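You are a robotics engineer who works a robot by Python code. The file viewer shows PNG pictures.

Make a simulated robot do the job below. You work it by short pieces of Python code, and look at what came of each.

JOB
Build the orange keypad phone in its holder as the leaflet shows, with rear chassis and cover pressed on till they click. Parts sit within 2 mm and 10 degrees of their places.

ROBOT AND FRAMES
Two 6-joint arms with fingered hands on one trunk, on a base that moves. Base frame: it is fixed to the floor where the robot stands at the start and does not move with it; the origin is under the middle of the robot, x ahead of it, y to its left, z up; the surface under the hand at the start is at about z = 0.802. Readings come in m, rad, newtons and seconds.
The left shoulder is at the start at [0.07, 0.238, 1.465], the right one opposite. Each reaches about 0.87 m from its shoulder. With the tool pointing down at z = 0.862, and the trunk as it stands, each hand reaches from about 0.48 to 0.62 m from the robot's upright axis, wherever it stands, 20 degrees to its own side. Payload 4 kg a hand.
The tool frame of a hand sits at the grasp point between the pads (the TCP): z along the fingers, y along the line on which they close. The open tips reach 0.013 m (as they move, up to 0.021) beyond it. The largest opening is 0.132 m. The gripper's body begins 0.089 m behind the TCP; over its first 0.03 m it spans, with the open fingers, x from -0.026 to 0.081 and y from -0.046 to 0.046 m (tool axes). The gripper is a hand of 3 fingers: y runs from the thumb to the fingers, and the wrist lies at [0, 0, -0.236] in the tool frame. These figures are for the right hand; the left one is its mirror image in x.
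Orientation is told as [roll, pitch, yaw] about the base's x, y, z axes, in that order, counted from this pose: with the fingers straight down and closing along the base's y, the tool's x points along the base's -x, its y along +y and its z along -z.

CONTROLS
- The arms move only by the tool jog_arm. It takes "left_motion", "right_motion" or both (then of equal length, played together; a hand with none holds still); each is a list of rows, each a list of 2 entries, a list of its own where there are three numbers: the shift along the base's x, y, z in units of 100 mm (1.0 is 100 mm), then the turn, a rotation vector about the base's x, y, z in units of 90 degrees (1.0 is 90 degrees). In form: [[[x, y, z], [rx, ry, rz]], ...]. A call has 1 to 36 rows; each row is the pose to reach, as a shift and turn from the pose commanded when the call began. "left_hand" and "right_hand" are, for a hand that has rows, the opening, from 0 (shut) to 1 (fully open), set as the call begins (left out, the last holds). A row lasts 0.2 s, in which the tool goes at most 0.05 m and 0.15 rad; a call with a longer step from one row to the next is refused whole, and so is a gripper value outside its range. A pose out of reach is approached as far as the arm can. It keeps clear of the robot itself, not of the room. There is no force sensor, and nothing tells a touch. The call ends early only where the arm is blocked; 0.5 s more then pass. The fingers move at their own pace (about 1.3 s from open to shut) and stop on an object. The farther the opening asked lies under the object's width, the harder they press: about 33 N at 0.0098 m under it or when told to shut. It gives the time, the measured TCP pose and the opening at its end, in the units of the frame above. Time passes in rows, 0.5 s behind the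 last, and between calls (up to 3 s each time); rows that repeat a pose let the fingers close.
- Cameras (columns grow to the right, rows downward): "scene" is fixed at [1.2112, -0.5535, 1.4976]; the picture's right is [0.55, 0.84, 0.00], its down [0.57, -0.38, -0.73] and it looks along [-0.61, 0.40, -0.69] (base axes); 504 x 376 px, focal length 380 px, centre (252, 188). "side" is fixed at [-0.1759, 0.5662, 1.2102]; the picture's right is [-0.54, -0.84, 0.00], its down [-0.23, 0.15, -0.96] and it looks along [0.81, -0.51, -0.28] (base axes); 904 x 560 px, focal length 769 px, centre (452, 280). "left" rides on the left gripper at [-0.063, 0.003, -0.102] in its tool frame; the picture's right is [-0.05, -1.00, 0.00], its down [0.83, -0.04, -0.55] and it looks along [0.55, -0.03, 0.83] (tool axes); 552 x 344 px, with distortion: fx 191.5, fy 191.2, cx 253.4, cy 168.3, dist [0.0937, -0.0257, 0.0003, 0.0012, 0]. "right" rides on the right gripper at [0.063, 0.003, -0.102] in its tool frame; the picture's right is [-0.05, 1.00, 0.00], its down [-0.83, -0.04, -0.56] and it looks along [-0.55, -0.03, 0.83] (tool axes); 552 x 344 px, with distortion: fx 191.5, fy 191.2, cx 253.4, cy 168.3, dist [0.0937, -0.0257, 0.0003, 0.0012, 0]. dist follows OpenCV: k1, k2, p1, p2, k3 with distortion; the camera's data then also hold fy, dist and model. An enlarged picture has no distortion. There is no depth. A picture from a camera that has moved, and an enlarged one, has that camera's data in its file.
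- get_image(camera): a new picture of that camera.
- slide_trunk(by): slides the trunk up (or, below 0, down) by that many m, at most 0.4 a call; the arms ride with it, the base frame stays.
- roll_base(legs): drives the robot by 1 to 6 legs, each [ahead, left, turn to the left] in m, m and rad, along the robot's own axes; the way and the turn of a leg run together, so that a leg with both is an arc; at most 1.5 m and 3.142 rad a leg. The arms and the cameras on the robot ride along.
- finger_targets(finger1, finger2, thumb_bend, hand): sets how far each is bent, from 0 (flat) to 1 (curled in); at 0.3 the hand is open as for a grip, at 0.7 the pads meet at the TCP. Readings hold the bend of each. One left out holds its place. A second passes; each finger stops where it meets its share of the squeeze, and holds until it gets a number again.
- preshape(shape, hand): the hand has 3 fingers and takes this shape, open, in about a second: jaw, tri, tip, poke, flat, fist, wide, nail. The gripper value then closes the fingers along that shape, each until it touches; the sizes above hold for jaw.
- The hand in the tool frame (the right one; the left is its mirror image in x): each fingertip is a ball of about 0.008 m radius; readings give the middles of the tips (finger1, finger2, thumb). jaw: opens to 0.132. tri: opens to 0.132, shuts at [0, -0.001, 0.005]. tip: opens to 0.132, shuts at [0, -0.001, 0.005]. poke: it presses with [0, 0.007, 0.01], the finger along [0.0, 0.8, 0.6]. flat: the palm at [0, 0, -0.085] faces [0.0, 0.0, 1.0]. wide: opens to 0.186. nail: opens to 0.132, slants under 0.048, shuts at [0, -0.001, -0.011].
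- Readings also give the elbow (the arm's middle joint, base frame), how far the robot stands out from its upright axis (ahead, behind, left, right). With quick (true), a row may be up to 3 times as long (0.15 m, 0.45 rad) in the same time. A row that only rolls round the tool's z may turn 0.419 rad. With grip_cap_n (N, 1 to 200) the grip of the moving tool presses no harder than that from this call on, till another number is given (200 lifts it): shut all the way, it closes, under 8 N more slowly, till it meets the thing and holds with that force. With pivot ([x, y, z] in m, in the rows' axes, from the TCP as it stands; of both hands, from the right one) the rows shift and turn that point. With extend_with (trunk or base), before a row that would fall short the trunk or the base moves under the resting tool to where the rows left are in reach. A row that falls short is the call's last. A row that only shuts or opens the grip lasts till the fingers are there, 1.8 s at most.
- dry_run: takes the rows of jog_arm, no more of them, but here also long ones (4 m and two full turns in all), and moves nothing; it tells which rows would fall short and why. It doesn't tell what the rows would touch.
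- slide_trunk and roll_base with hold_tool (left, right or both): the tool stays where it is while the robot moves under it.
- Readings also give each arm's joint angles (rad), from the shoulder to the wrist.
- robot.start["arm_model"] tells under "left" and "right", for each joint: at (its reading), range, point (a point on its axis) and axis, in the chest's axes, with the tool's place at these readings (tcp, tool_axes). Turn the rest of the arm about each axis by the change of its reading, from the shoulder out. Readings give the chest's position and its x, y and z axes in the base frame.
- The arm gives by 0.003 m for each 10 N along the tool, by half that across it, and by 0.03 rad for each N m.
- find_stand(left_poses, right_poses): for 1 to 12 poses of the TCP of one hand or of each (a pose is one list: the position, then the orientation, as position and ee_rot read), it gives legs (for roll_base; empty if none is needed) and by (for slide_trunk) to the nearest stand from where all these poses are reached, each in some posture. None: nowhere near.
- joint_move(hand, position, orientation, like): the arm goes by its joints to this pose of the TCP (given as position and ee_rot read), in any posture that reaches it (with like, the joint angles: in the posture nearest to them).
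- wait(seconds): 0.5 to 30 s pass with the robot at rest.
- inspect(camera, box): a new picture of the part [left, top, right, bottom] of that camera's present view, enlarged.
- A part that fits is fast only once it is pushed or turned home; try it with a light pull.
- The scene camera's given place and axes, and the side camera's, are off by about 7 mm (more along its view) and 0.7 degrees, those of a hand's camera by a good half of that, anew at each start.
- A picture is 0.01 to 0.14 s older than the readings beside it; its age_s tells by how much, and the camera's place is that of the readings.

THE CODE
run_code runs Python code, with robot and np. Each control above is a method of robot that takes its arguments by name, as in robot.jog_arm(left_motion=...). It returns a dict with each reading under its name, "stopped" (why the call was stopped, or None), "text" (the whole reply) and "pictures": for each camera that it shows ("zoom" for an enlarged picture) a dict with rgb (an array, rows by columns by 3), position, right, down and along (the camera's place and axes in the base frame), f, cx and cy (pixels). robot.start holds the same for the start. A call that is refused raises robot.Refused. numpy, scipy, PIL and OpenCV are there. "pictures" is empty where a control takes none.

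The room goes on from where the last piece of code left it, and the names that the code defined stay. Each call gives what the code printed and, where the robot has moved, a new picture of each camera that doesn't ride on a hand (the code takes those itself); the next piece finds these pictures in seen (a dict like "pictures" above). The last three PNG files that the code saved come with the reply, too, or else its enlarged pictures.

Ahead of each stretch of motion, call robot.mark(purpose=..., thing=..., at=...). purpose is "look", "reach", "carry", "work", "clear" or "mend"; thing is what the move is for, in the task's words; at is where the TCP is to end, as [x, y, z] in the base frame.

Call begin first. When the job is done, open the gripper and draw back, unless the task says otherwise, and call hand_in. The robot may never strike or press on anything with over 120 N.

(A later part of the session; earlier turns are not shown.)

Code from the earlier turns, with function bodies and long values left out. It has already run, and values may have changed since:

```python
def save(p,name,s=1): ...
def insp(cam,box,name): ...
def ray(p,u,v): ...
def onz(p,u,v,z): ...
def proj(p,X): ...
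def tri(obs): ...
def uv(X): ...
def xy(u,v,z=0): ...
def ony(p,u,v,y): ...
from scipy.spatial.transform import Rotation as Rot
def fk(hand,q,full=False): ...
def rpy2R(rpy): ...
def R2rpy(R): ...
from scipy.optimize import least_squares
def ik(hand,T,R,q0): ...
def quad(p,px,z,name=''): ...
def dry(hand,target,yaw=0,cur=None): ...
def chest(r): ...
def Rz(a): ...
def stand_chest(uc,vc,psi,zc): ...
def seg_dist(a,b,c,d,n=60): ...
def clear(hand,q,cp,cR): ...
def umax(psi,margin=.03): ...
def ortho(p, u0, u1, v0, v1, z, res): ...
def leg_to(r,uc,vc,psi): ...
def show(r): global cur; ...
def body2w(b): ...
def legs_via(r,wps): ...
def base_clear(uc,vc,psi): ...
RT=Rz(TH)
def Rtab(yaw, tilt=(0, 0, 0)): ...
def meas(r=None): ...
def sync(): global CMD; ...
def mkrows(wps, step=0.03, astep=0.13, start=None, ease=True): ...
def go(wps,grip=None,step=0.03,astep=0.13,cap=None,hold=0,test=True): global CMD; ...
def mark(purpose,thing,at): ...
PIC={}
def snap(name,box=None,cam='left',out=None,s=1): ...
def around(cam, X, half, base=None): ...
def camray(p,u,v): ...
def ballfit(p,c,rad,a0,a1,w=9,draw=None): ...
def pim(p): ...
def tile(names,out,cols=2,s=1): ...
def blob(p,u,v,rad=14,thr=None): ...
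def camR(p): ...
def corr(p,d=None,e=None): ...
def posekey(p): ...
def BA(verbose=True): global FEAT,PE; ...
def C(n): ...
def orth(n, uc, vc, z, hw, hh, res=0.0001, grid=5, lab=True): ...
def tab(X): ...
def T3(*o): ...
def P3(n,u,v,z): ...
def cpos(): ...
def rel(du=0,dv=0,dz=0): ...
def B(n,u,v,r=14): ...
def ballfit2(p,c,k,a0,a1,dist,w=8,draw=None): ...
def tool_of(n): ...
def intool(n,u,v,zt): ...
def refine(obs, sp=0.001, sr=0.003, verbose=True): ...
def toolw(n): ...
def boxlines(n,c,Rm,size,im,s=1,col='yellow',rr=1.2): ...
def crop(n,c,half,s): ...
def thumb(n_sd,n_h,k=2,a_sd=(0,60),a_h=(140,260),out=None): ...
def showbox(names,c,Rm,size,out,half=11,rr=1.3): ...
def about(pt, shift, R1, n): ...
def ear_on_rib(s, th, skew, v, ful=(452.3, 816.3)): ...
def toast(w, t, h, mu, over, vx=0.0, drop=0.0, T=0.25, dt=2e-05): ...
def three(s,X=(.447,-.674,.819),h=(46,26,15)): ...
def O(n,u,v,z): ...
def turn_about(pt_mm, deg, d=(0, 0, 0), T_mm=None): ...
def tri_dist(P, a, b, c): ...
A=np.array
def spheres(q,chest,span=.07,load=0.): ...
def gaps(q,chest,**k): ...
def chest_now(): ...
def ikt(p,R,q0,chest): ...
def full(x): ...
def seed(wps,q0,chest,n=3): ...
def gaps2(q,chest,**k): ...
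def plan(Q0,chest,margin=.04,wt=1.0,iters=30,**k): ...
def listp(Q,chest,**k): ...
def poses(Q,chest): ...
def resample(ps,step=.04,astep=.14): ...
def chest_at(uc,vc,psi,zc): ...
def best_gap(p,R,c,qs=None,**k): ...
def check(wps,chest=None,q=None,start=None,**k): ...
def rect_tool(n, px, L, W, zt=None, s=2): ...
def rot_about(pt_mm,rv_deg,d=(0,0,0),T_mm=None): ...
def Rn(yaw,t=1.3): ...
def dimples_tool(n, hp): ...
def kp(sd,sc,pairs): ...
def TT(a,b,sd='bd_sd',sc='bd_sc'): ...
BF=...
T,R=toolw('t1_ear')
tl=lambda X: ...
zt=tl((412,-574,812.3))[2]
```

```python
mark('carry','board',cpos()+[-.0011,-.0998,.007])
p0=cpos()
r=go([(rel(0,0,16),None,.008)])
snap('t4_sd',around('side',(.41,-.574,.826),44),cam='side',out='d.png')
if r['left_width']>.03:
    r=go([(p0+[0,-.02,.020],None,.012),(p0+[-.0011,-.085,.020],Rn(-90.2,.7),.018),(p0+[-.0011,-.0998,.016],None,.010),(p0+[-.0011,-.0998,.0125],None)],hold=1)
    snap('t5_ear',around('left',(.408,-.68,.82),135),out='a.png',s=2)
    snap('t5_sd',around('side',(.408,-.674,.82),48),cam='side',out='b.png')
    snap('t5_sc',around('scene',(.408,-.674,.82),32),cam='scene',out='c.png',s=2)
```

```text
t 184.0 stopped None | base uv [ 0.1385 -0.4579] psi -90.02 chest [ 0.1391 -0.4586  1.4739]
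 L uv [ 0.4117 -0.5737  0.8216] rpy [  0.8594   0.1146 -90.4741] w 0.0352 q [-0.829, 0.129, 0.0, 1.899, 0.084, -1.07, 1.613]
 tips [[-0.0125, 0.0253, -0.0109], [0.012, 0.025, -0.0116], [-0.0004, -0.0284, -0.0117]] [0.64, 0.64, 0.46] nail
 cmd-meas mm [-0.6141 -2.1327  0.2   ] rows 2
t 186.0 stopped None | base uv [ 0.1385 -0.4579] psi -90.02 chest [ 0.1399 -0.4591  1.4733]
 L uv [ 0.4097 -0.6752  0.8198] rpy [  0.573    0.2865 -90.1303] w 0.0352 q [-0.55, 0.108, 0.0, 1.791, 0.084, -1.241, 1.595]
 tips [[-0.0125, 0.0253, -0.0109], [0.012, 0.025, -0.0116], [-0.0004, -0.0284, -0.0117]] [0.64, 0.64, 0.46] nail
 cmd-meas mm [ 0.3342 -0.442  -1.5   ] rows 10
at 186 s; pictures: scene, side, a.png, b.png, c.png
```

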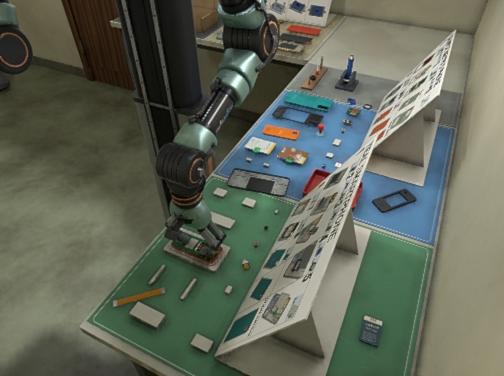

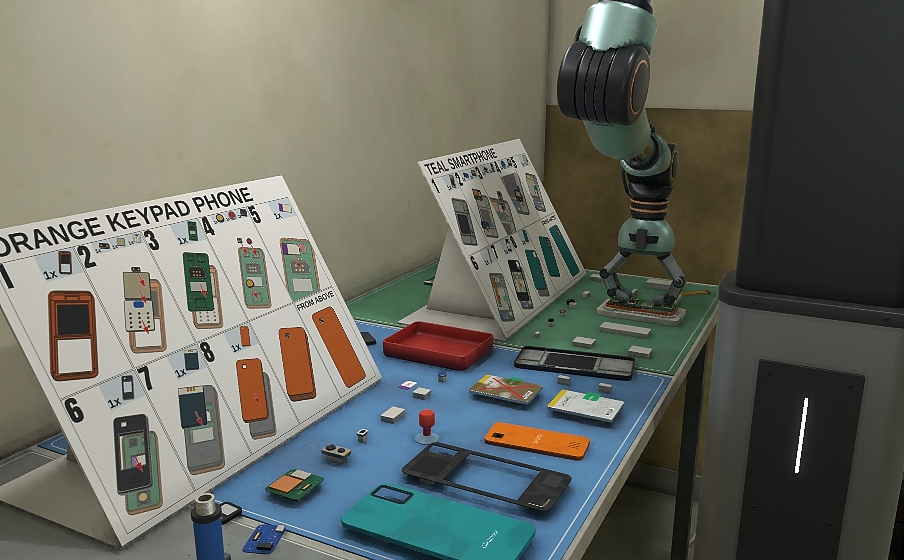

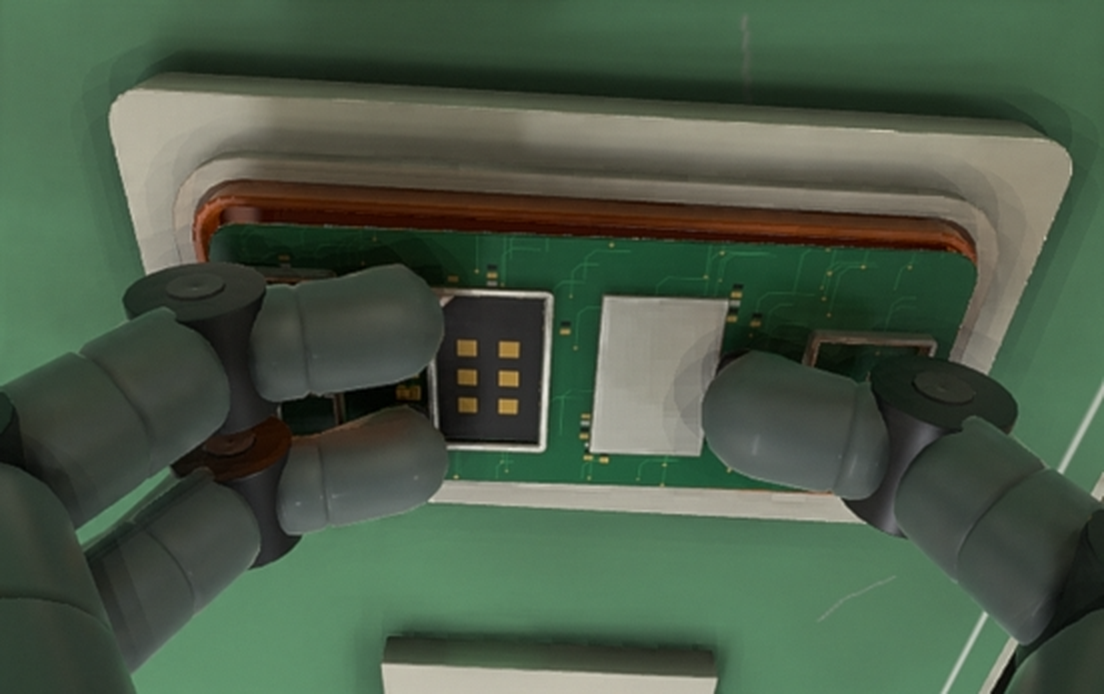

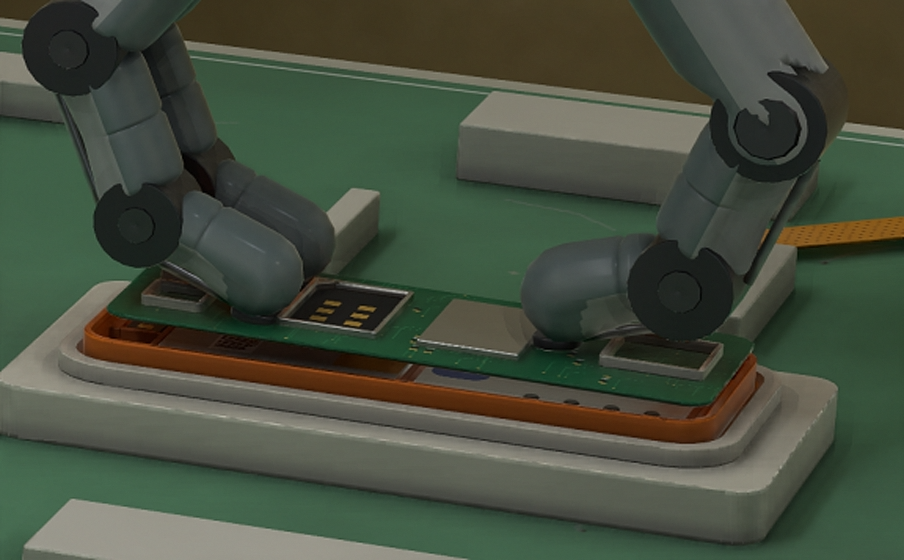

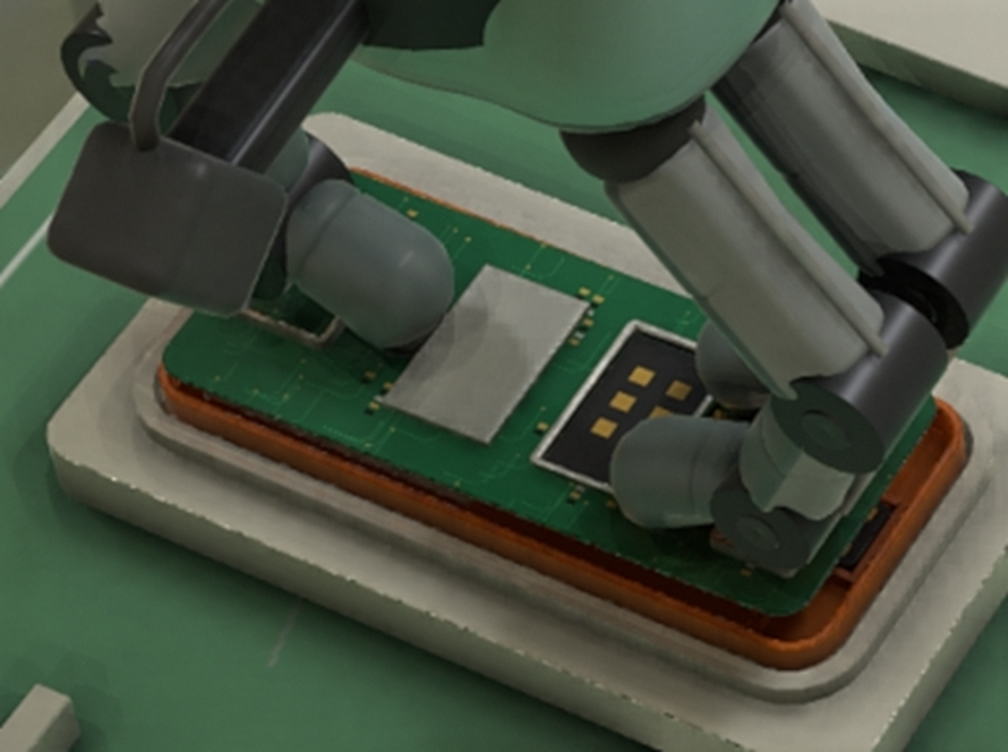

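```python
b0=A([409.6,-574.3,810.6])
snap('t5_sd2',around('side',(.415,-.674,.823),20),cam='side',out='a.png')
snap('t5_sc2',around('scene',(.408,-.674,.823),16),cam='scene',out='b.png',s=2)
snap('t5_h2',around('left',(.412,-.678,.823),60),out='c.png',s=2)
```

```text
at 186 s; pictures: a.png, b.png, c.png
```

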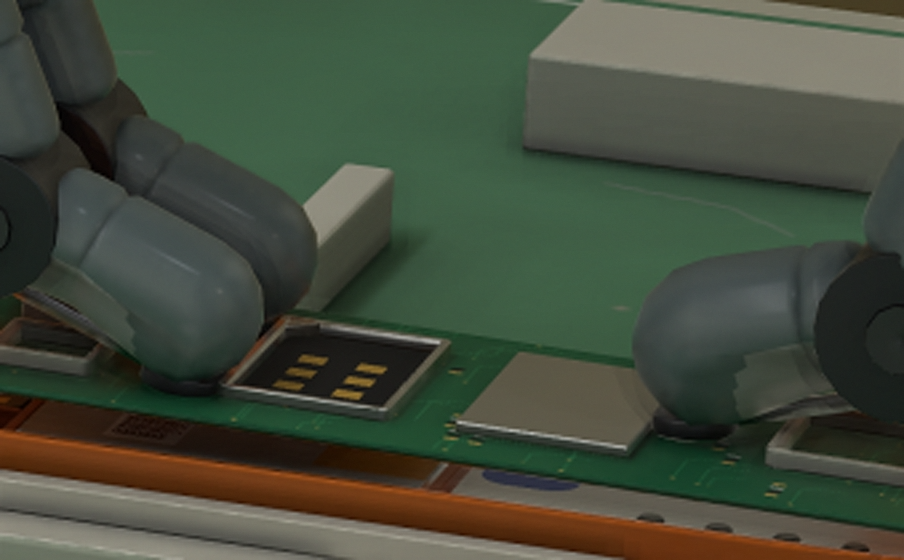

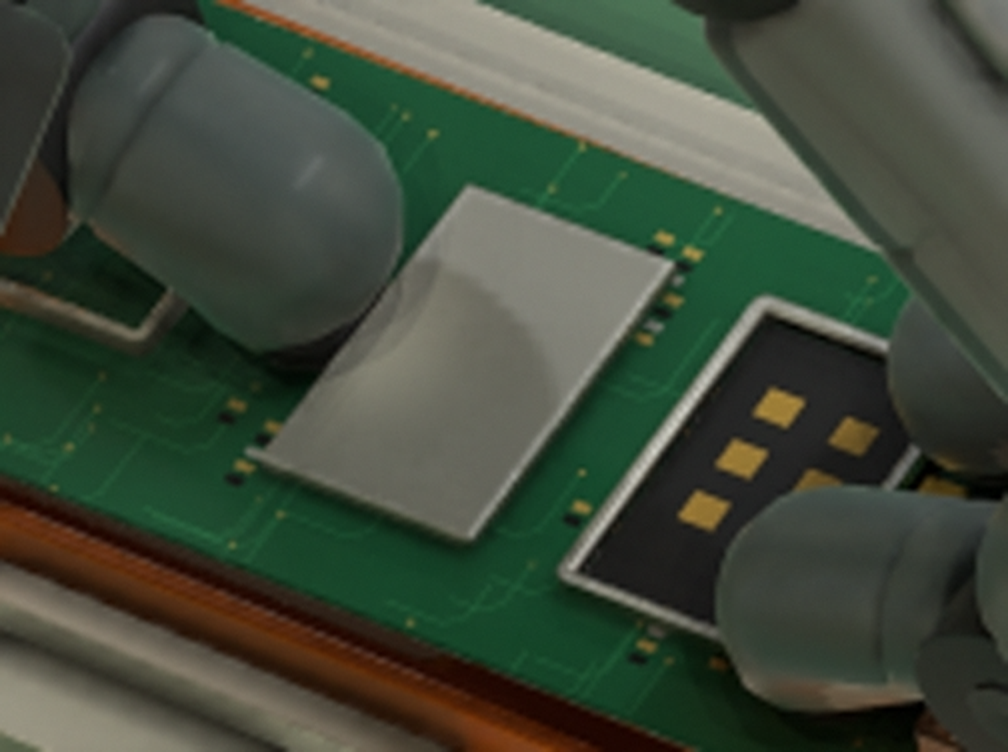

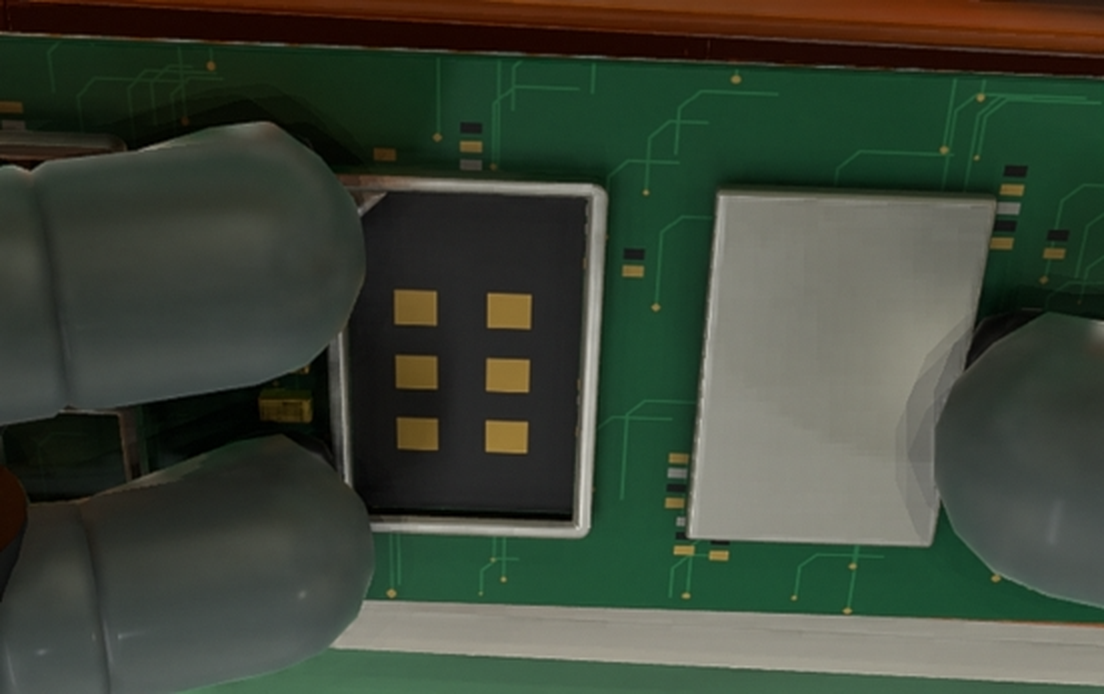

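```python
def fitpose(obs,c0,x0=(0,0,0),sp=.0012,sr=.002,rprior=5.):
    # obs: (picture, model point mm, u, v); returns shift (mm) and rotation about c0; also fixes the hand camera's pose
    hands=sorted({posekey(PIC[o[0]]) for o in obs if PIC[o[0]]['cam']=='left'},key=str); c0=A(c0,float)
    def f(x):
        Rm=Rot.from_rotvec(x[3:6]).as_matrix(); r=[]
        for o in obs:
            n,X,u,v=o[:4]; Xw=A(X,float) if len(o)>4 else c0+Rm@(A(X,float)-c0)+x[:3]; p=PIC[n]
            cam=corr(p,None,x[6+6*hands.index(posekey(p)):][:6]) if p['cam']=='left' else C(n)
            r.append(proj(cam,RT@Xw/1000)[0]-[u,v])
        pr=[np.r_[x[6+6*i:][:3]/sp,x[9+6*i:][:3]/sr] for i in range(len(hands))]
        return np.r_[np.concatenate(r),np.concatenate(pr) if pr else [],x[3:6]*rprior]
    s=least_squares(f,np.r_[x0,np.zeros(3+6*len(hands))],x_scale=np.r_[1,1,1,.01,.01,.01,[1e-3]*6*len(hands)])
    for i,h in enumerate(hands): PE[h]=s.x[6+6*i:][:6]
    print('centre',(c0+s.x[:3]).round(2),'rot deg',np.degrees(s.x[3:6]).round(2),'res',np.abs(s.fun[:2*len(obs)]).max().round(1),np.std(s.fun[:2*len(obs)]).round(2))
    Rm=Rot.from_rotvec(s.x[3:6]).as_matrix(); return lambda X:c0+(A(X,float)-c0)@Rm.T+s.x[:3]
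pads=[P3('t1_ear',*B('t1_ear',u/2,v/2,9)[1:],.81065) for u,v in [(462,366),(514,368),(461,292),(516,294)]]  # +u+v, -u+v, +u-v, -u-v
sh=[P3('t1_ear',u/2,v/2,.812) for u,v in [(620,431),(763,436),(798,230),(635,224)]]  # +u+v, -u+v, -u-v, +u-v
print(np.round(pads,2),np.round(sh,2))
camc=(457.5,-559.5,812.7); big1=(359.3,-564.9,812.55); big2=(359.5,-583.1,812.5)
def ob(n,X,u,v,s=1,b=0): return (n,X)+(tuple(B(n,u/s,v/s,b)[1:]) if b else (u/s,v/s))
obs=[ob('t5_h2',pads[0],418,434,2,16),ob('t5_h2',pads[1],506,437,2,16),ob('t5_h2',pads[2],416,308,2,16),ob('t5_h2',pads[3],509,311,2,16),
 ob('t5_h2',sh[0],687,538,2),ob('t5_h2',sh[1],932,546,2),ob('t5_h2',sh[2],997,199,2),ob('t5_h2',sh[3],717,192,2),
 ob('t5_sd2',pads[0],289,385,1,20),ob('t5_sd2',pads[1],348,394,1,20),ob('t5_sd2',pads[2],313,359,1,20),ob('t5_sd2',pads[3],371,368,1,20),ob('t5_sd2',sh[0],453,420),ob('t5_sd2',sh[1],630,446),ob('t5_sd2',sh[3],519,352),
 ob('t5_sc2',pads[1],779,408,2,18),ob('t5_sc2',pads[3],703,511,2,18),ob('t5_sc2',sh[0],676,262,2),ob('t5_sc2',sh[1],468,183,2),ob('t5_sc2',sh[3],471,541,2),
 ob('t5_sd',camc,141,295),ob('t5_sd',big1,702,371),ob('t5_sd',big2,724,344)]
Bt=fitpose(obs,b0,(-1,-100,12))
zb=Bt(b0)[2]
tile([orth('t5_ear',.4085,-.692,zb/1000,.060,.009,res=0.0001),orth('t5_ear',.4085,-.692,.8187,.060,.009,res=0.0001),orth('t1_ear',.4096,-.592,.8106,.060,.009,res=0.0001),orth('t1_ear',.4096,-.556,.8106,.060,.009,res=0.0001)],'a.png',1)
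```

```text
[[ 427.58 -568.03  810.65]
 [ 421.44 -567.96  810.65]
 [ 427.44 -578.12  810.65]
 [ 421.27 -578.11  810.65]] [[ 408.28 -560.42  812.  ]
 [ 390.73 -560.52  812.  ]
 [ 390.7  -588.1   812.  ]
 [ 408.38 -588.02  812.  ]]
centre [ 407.72 -674.27  822.43] rot deg [ 0.2  -0.95  0.29] res 3.5 0.96
a.png tile size 1200 180
at 186 s; pictures: a.png
```

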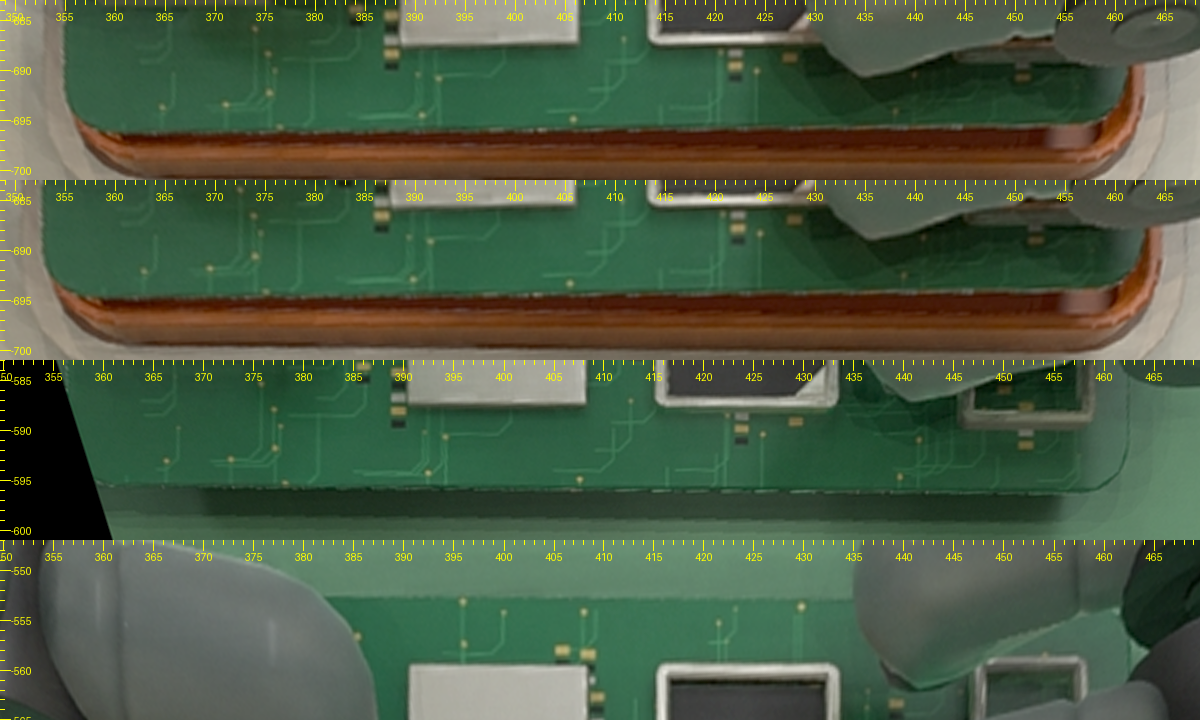

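```python
p,R=rot_about(Bt(b0),(-0.2,0.95,-0.14),(1.3,0.1,-0.8),tab(toolw('t5_ear')[0]))
r=go([(p,R),(p+[0,0,-.0014],None)],hold=1)
snap('t6_ear',around('left',(.408,-.69,.82),125)); snap('t6_hl',around('left',(.455,-.688,.819),30),out='a.png',s=2); snap('t6_hr',around('left',(.362,-.688,.819),30),out='b.png',s=2)
snap('t6_sd',around('side',(.408,-.674,.82),44),cam='side',out='c.png')
```

```text
t 186.7 stopped None | base uv [ 0.1385 -0.4579] psi -90.02 chest [ 0.1402 -0.459   1.4733]
 L uv [ 0.4122 -0.6747  0.8163] rpy [ -0.1719  -0.2292 -90.1876] w 0.0352 q [-0.552, 0.126, 0.0, 1.78, 0.117, -1.223, 1.593]
 tips [[-0.0125, 0.0253, -0.0109], [0.012, 0.025, -0.0116], [-0.0004, -0.0284, -0.0117]] [0.64, 0.64, 0.46] nail
 cmd-meas mm [-0.9007 -0.8528 -0.2517] rows 3
at 187 s; pictures: scene, side, a.png, b.png, c.png
```

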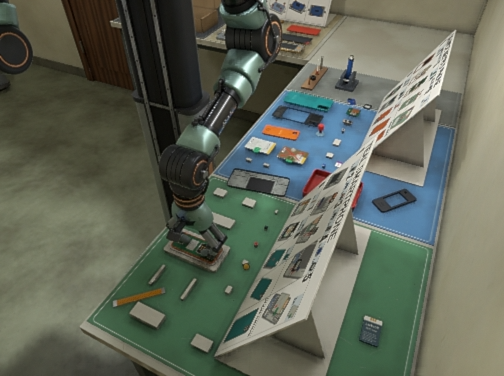

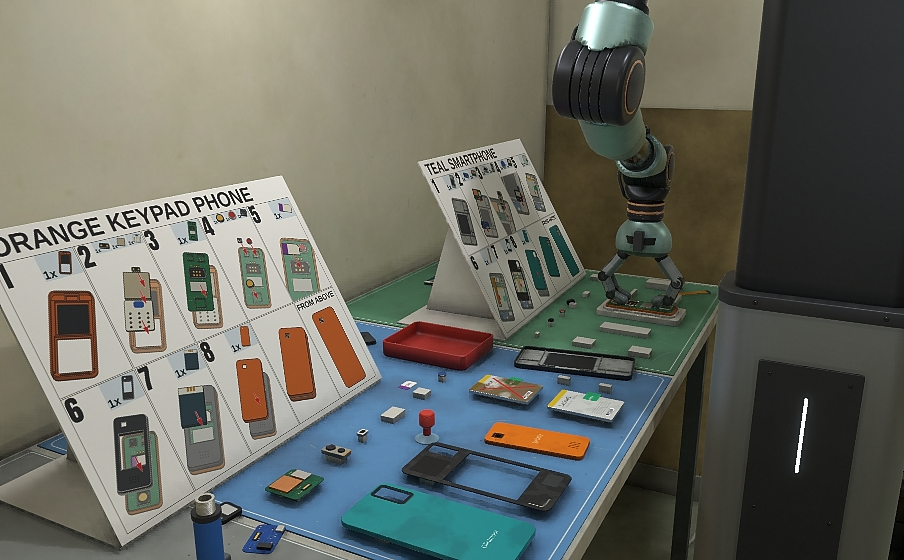

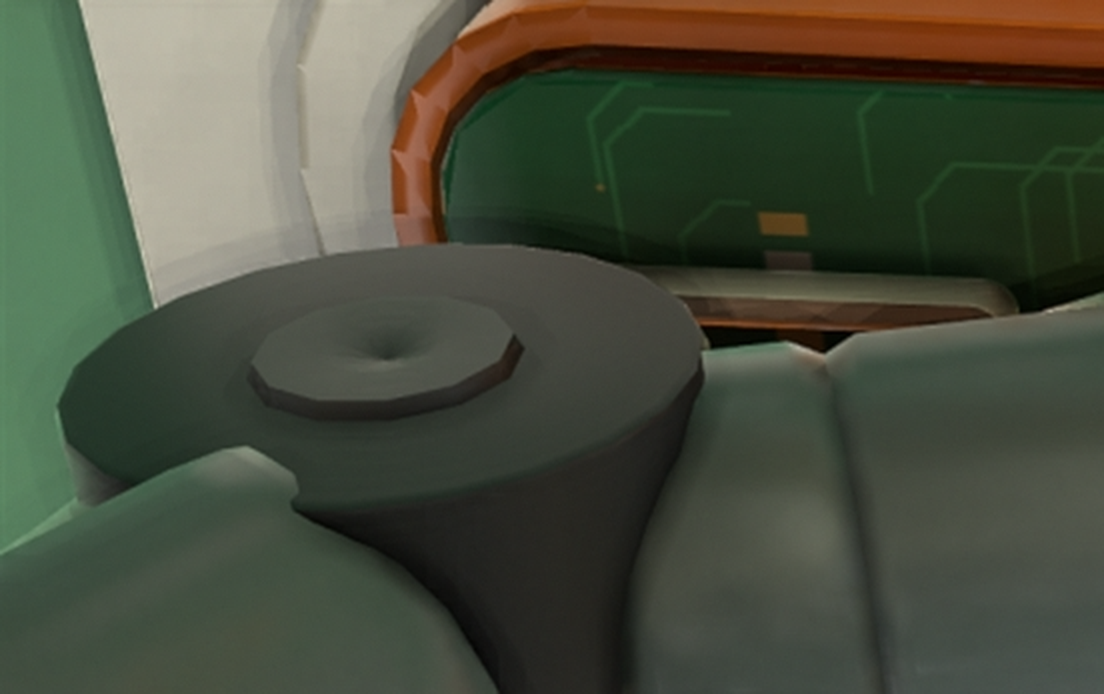

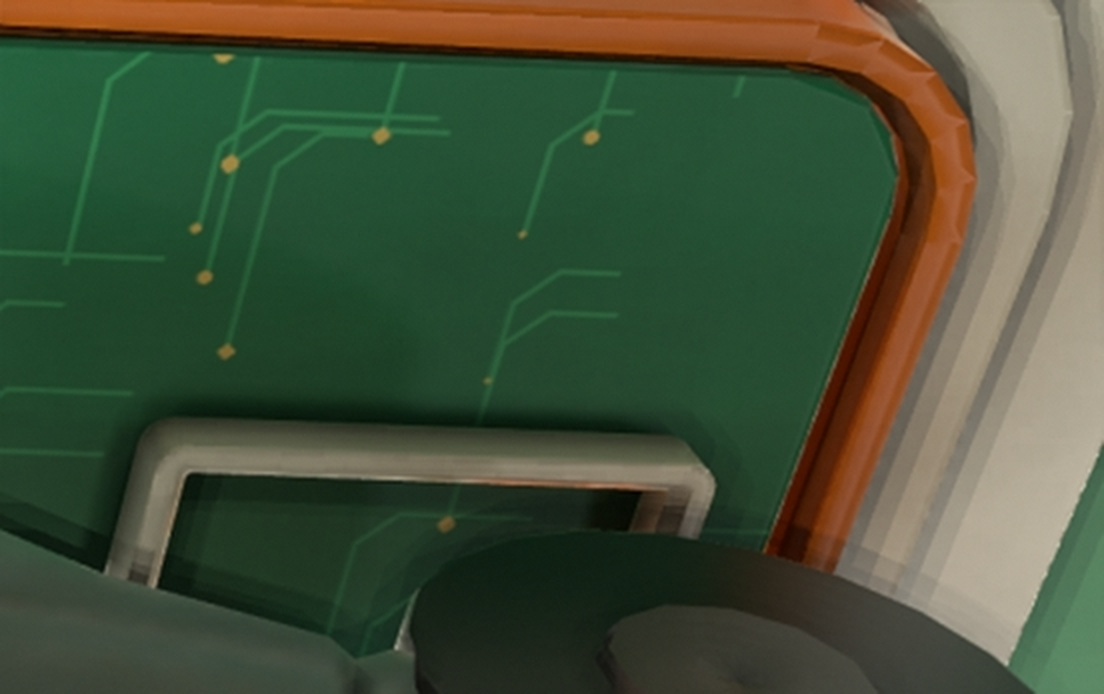

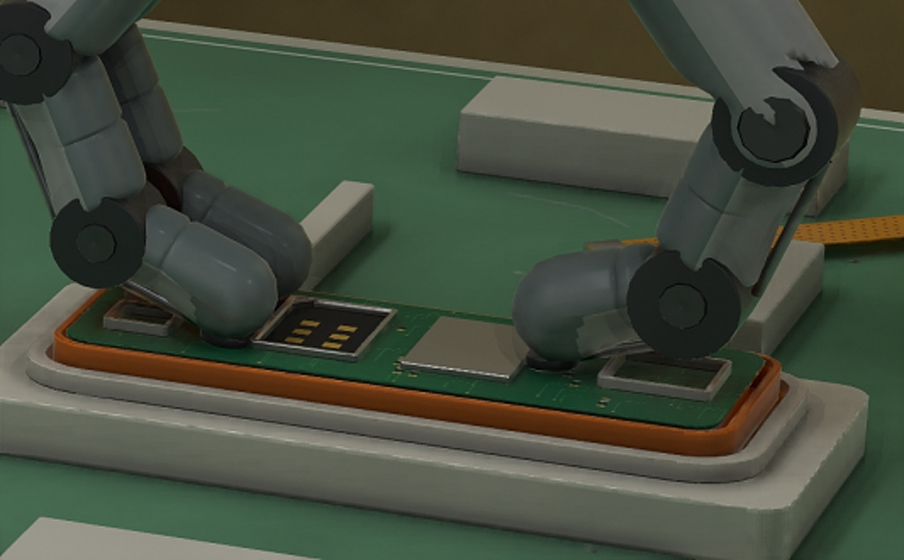

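```python
p,R=rot_about((409,-674.2,819),(0,0,-0.15),(-0.15,0.05,-3.3),(411.5,-674,817))
r=go([(p,R,0.0012)],hold=1)
snap('t7_hl',around('left',(.455,-.688,.819),30)); snap('t7_hr',around('left',(.362,-.688,.819),30)); tile(['t7_hl','t7_hr'],'a.png')
snap('t7_sd',around('side',(.408,-.674,.82),44),cam='side',out='b.png')
snap('t7_sc',around('scene',(.408,-.674,.82),32),cam='scene',out='c.png',s=2)
```

```text
t 187.6 stopped None | base uv [ 0.1385 -0.4579] psi -90.02 chest [ 0.1396 -0.4586  1.4734]
 L uv [ 0.4108 -0.6752  0.8144] rpy [ -0.1146  -0.2292 -90.1876] w 0.0346 q [-0.548, 0.122, 0.0, 1.772, 0.113, -1.216, 1.592]
 tips [[-0.0127, 0.0263, -0.0105], [0.0123, 0.0261, -0.01], [-0.0004, -0.0284, -0.0117]] [0.64, 0.64, 0.46] nail
 cmd-meas mm [ 0.2845 -0.3207 -1.6517] rows 4
a.png tile size 552 347
at 188 s; pictures: scene, side, a.png, b.png, c.png
```

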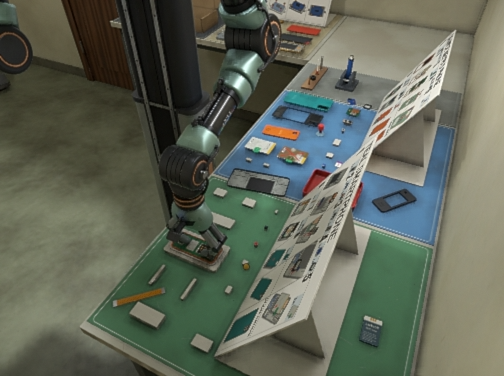

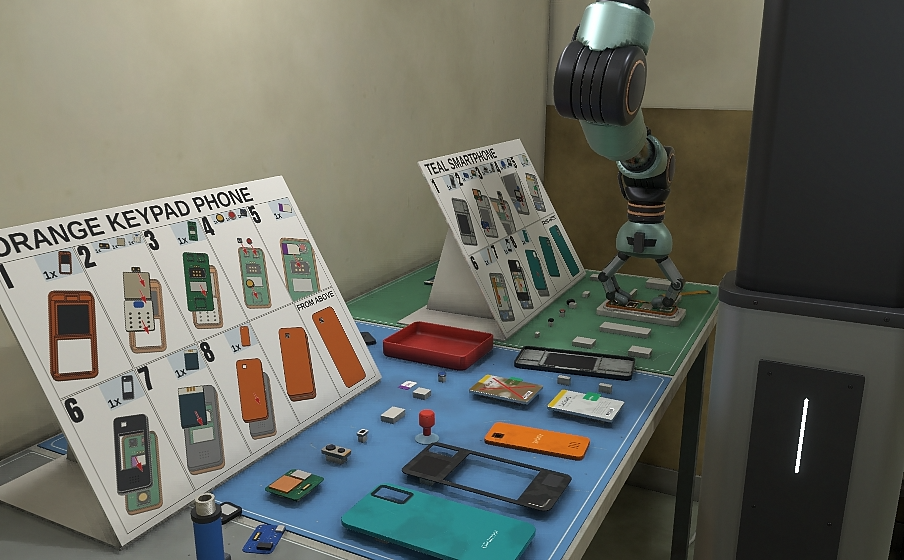

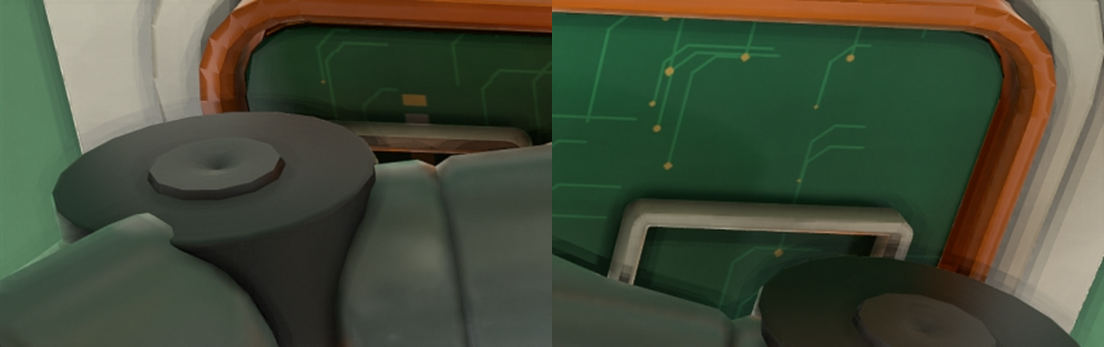

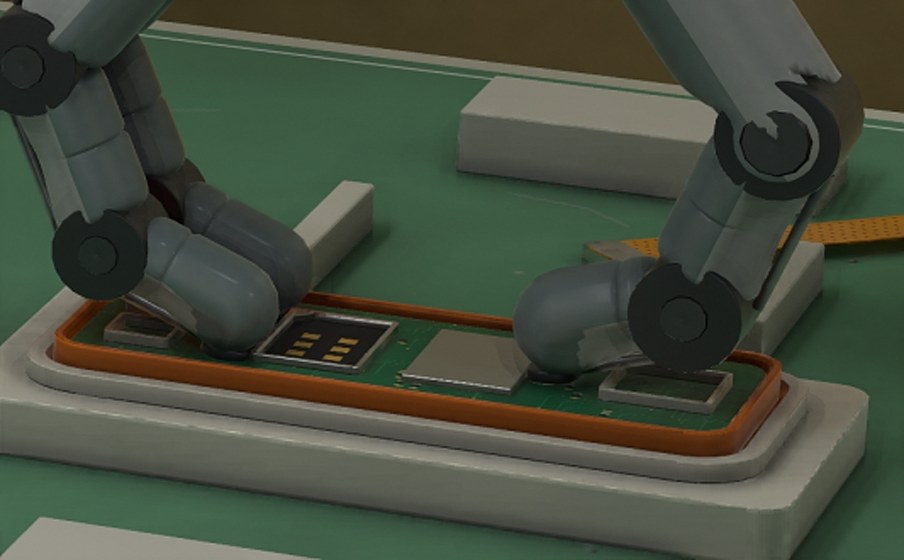

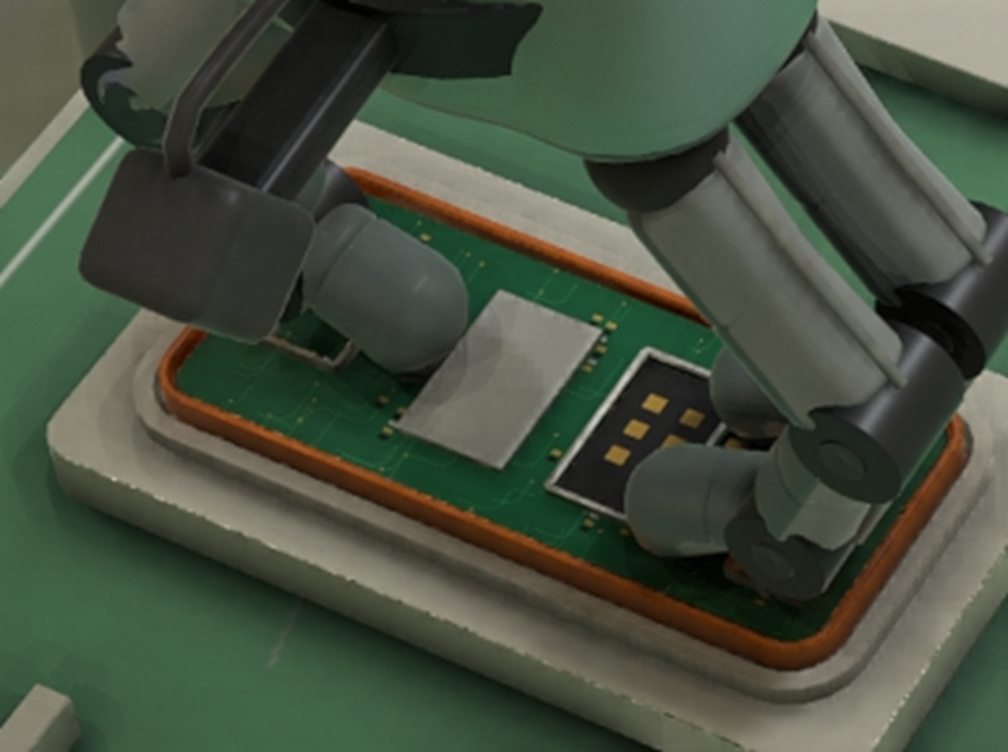

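```python
obs=[ob('t7_sd',pads[0],295,353,1,10),ob('t7_sd',pads[1],334,359,1,10),ob('t7_sd',pads[3],349,342,1,10),ob('t7_sd',sh[0],401,377),ob('t7_sd',sh[1],511,389),ob('t7_sd',big1,713,405),ob('t7_sd',big2,733,375),
 ob('t7_sc',pads[1],655,404,2,9),ob('t7_sc',pads[3],618,455,2,9),ob('t7_sc',sh[0],603,326,2),ob('t7_sc',sh[1],500,290,2),ob('t7_sc',sh[3],500,467,2)]
Bt=fitpose(obs,b0,(-1,-100,7))
snap('sm_sd',around('side',(.527,-.61,.81),28),cam='side',out='a.png')
snap('sm_sc',around('scene',(.527,-.61,.81),36),cam='scene',out='b.png',s=2)
snap('lf4',[205,228,290,281],cam='side',out='c.png')
```

```text
centre [ 409.25 -674.06  817.13] rot deg [-0.57 -0.13  0.39] res 2.4 0.82
at 188 s; pictures: a.png, b.png, c.png
```

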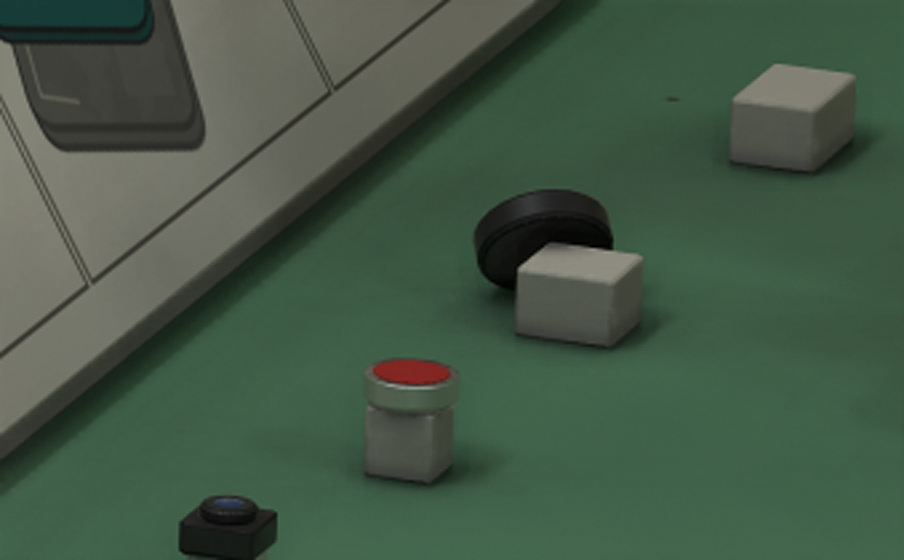

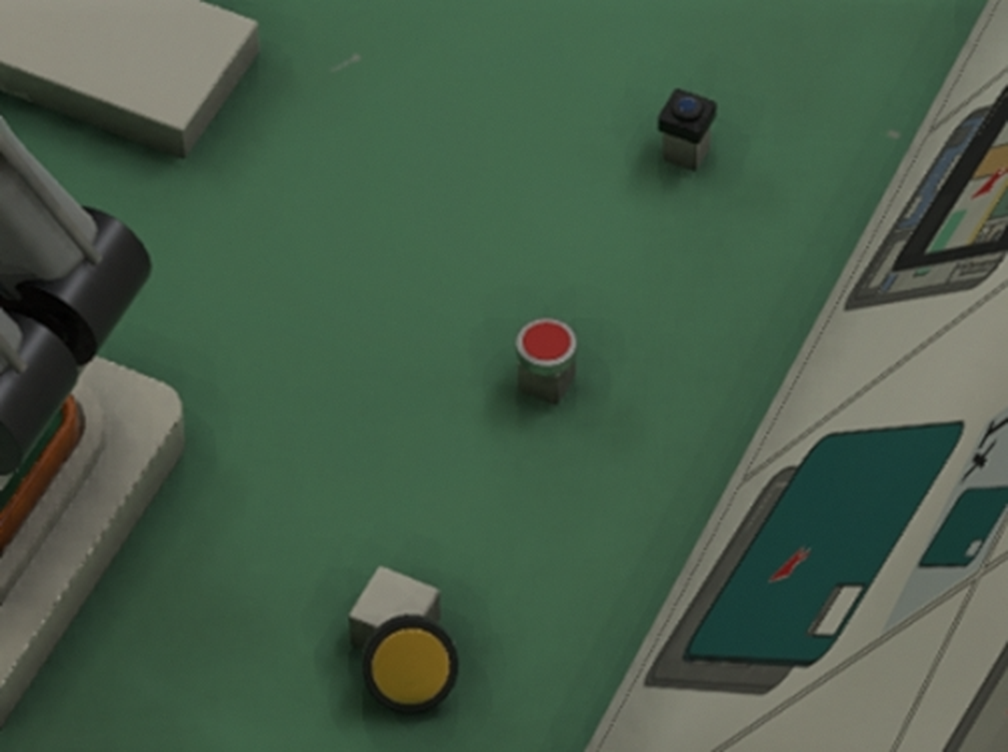

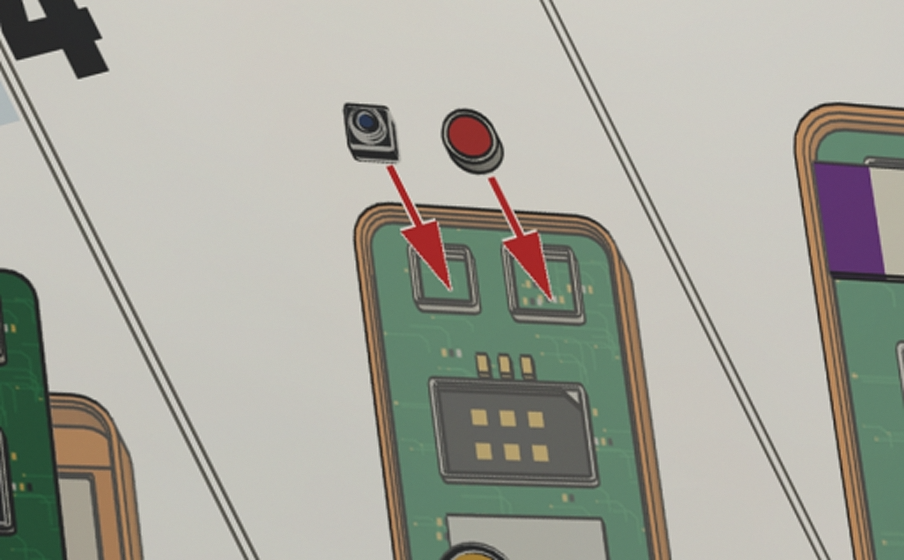

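```python
def TS(a,b): return T3(('sm_sd',*a),('sm_sc',b[0]/2,b[1]/2))
print('vib',T3(B('sm_sd',411,372,45),B('sm_sc',546/2,341/2,16)),'cam lens',T3(B('sm_sd',229,503,18),B('sm_sc',687/2,105/2,6)))
print('block +u+v',TS((517,270),(441,594)),'-u+v',TS((610,281),(381,567)),'-u-v',TS((643,254),(349,612)))
print('cam corners',TS((180,519),(718,102)),TS((250,527),(673,88)),TS((277,510),(658,121)))
print('far block',[P3('sm_sd',*q,.8096) for q in [(732,101),(812,109),(856,73),(777,64)]])
snap('sp_sc',around('scene',(.529,-.667,.808),9),cam='scene'); snap('sp_sd',around('side',(.529,-.667,.808),10),cam='side'); snap('sp_h',around('left',(.529,-.667,.808),22))
tile(['sp_sc','sp_h','sp_sd'],'a.png',2)
```

```text
vib (array([ 523.89, -604.87,  812.85]), array([0.04, 0.04])) cam lens (array([ 524.28, -550.11,  814.7 ]), array([0.03, 0.03]))
block +u+v (array([ 529.14, -654.76,  809.35]), array([0.12, 0.12])) -u+v (array([ 518.51, -654.44,  809.73]), array([0.04, 0.04])) -u-v (array([ 518.03, -664.44,  810.07]), array([0.03, 0.03]))
cam corners (array([ 528.17, -546.38,  813.5 ]), array([0.15, 0.15])) (array([ 520.46, -546.83,  813.7 ]), array([0.29, 0.29])) (array([ 520.69, -554.37,  813.21]), array([0.08, 0.08]))
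far block [array([ 527.81, -726.43,  809.6 ]), array([ 518.8 , -727.51,  809.6 ]), array([ 518.67, -743.69,  809.6 ]), array([ 527.79, -743.07,  809.6 ])]
a.png tile size 904 560
at 188 s; pictures: a.png
```

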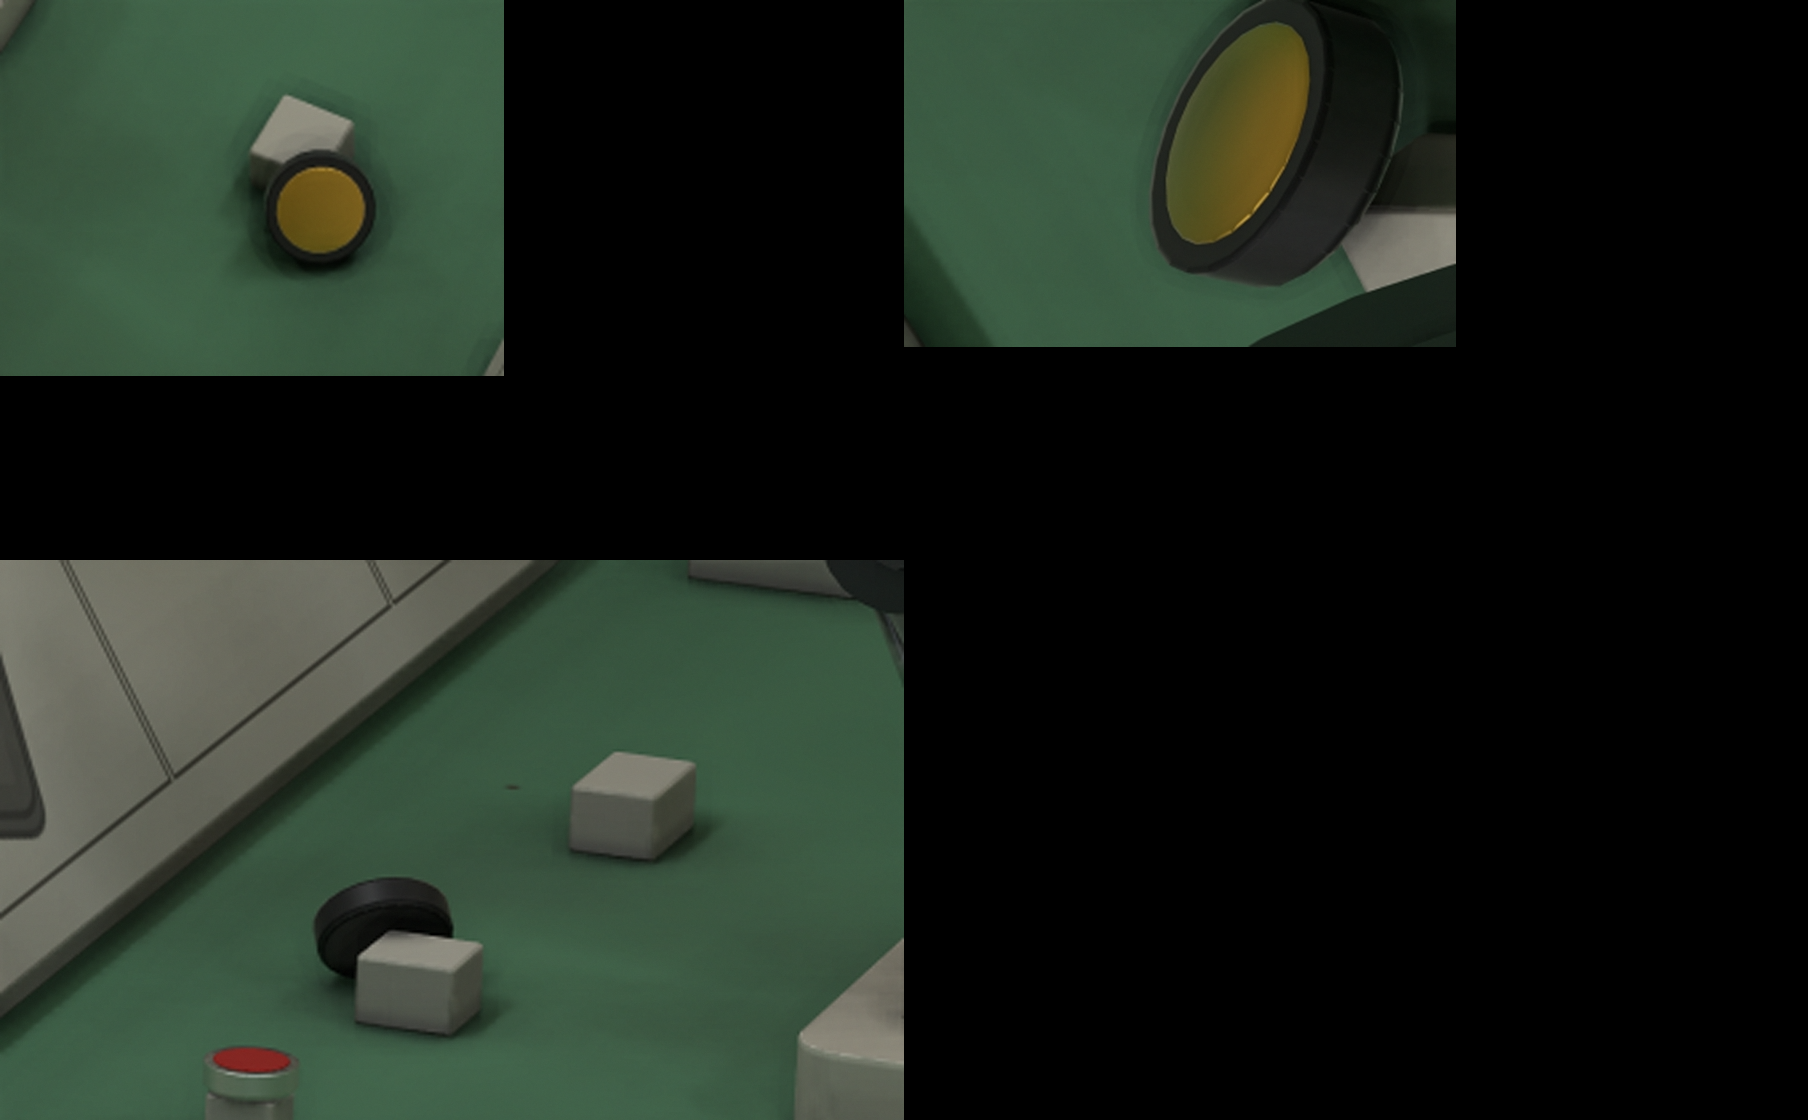

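```python
import time
mark('clear','board',rel(0,0,32))
go([(rel(0,0,0.01),None)],grip=0.305,hold=1)
go([(rel(0,0,8),None,.008),(rel(0,0,32),None,.015)],hold=1)
snap('bd_h',around('left',(.409,-.674,.817),150),out='a.png',s=2)
snap('bd_sd',around('side',(.409,-.674,.817),60),cam='side',out='b.png')
snap('bd_sc',around('scene',(.409,-.674,.817),34),cam='scene',out='c.png')
```

```text
t 188.9 stopped None | base uv [ 0.1385 -0.4579] psi -90.02 chest [ 0.1396 -0.4586  1.4733]
 L uv [ 0.4105 -0.6754  0.8141] rpy [ -0.1146  -0.3438 -90.1876] w 0.0399 q [-0.548, 0.122, 0.0, 1.772, 0.113, -1.216, 1.592]
 tips [[-0.0117, 0.0273, -0.0113], [0.0111, 0.0277, -0.011], [0.0, -0.0299, -0.0125]] [0.62, 0.62, 0.43] nail
 cmd-meas mm [ 0.5742 -0.0273 -1.3417] rows 2
t 189.9 stopped None | base uv [ 0.1385 -0.4579] psi -90.02 chest [ 0.1398 -0.4588  1.4733]
 L uv [ 0.4123 -0.6742  0.8472] rpy [ -0.1719  -0.1719 -90.7033] w 0.0409 q [-0.588, 0.143, 0.0, 1.897, 0.126, -1.302, 1.606]
 tips [[-0.0117, 0.0273, -0.0113], [0.0111, 0.0277, -0.011], [0.0, -0.0299, -0.0125]] [0.62, 0.62, 0.44] nail
 cmd-meas mm [-1.2186 -1.2907 -2.4417] rows 4
at 190 s; pictures: scene, side, a.png, b.png, c.png
```

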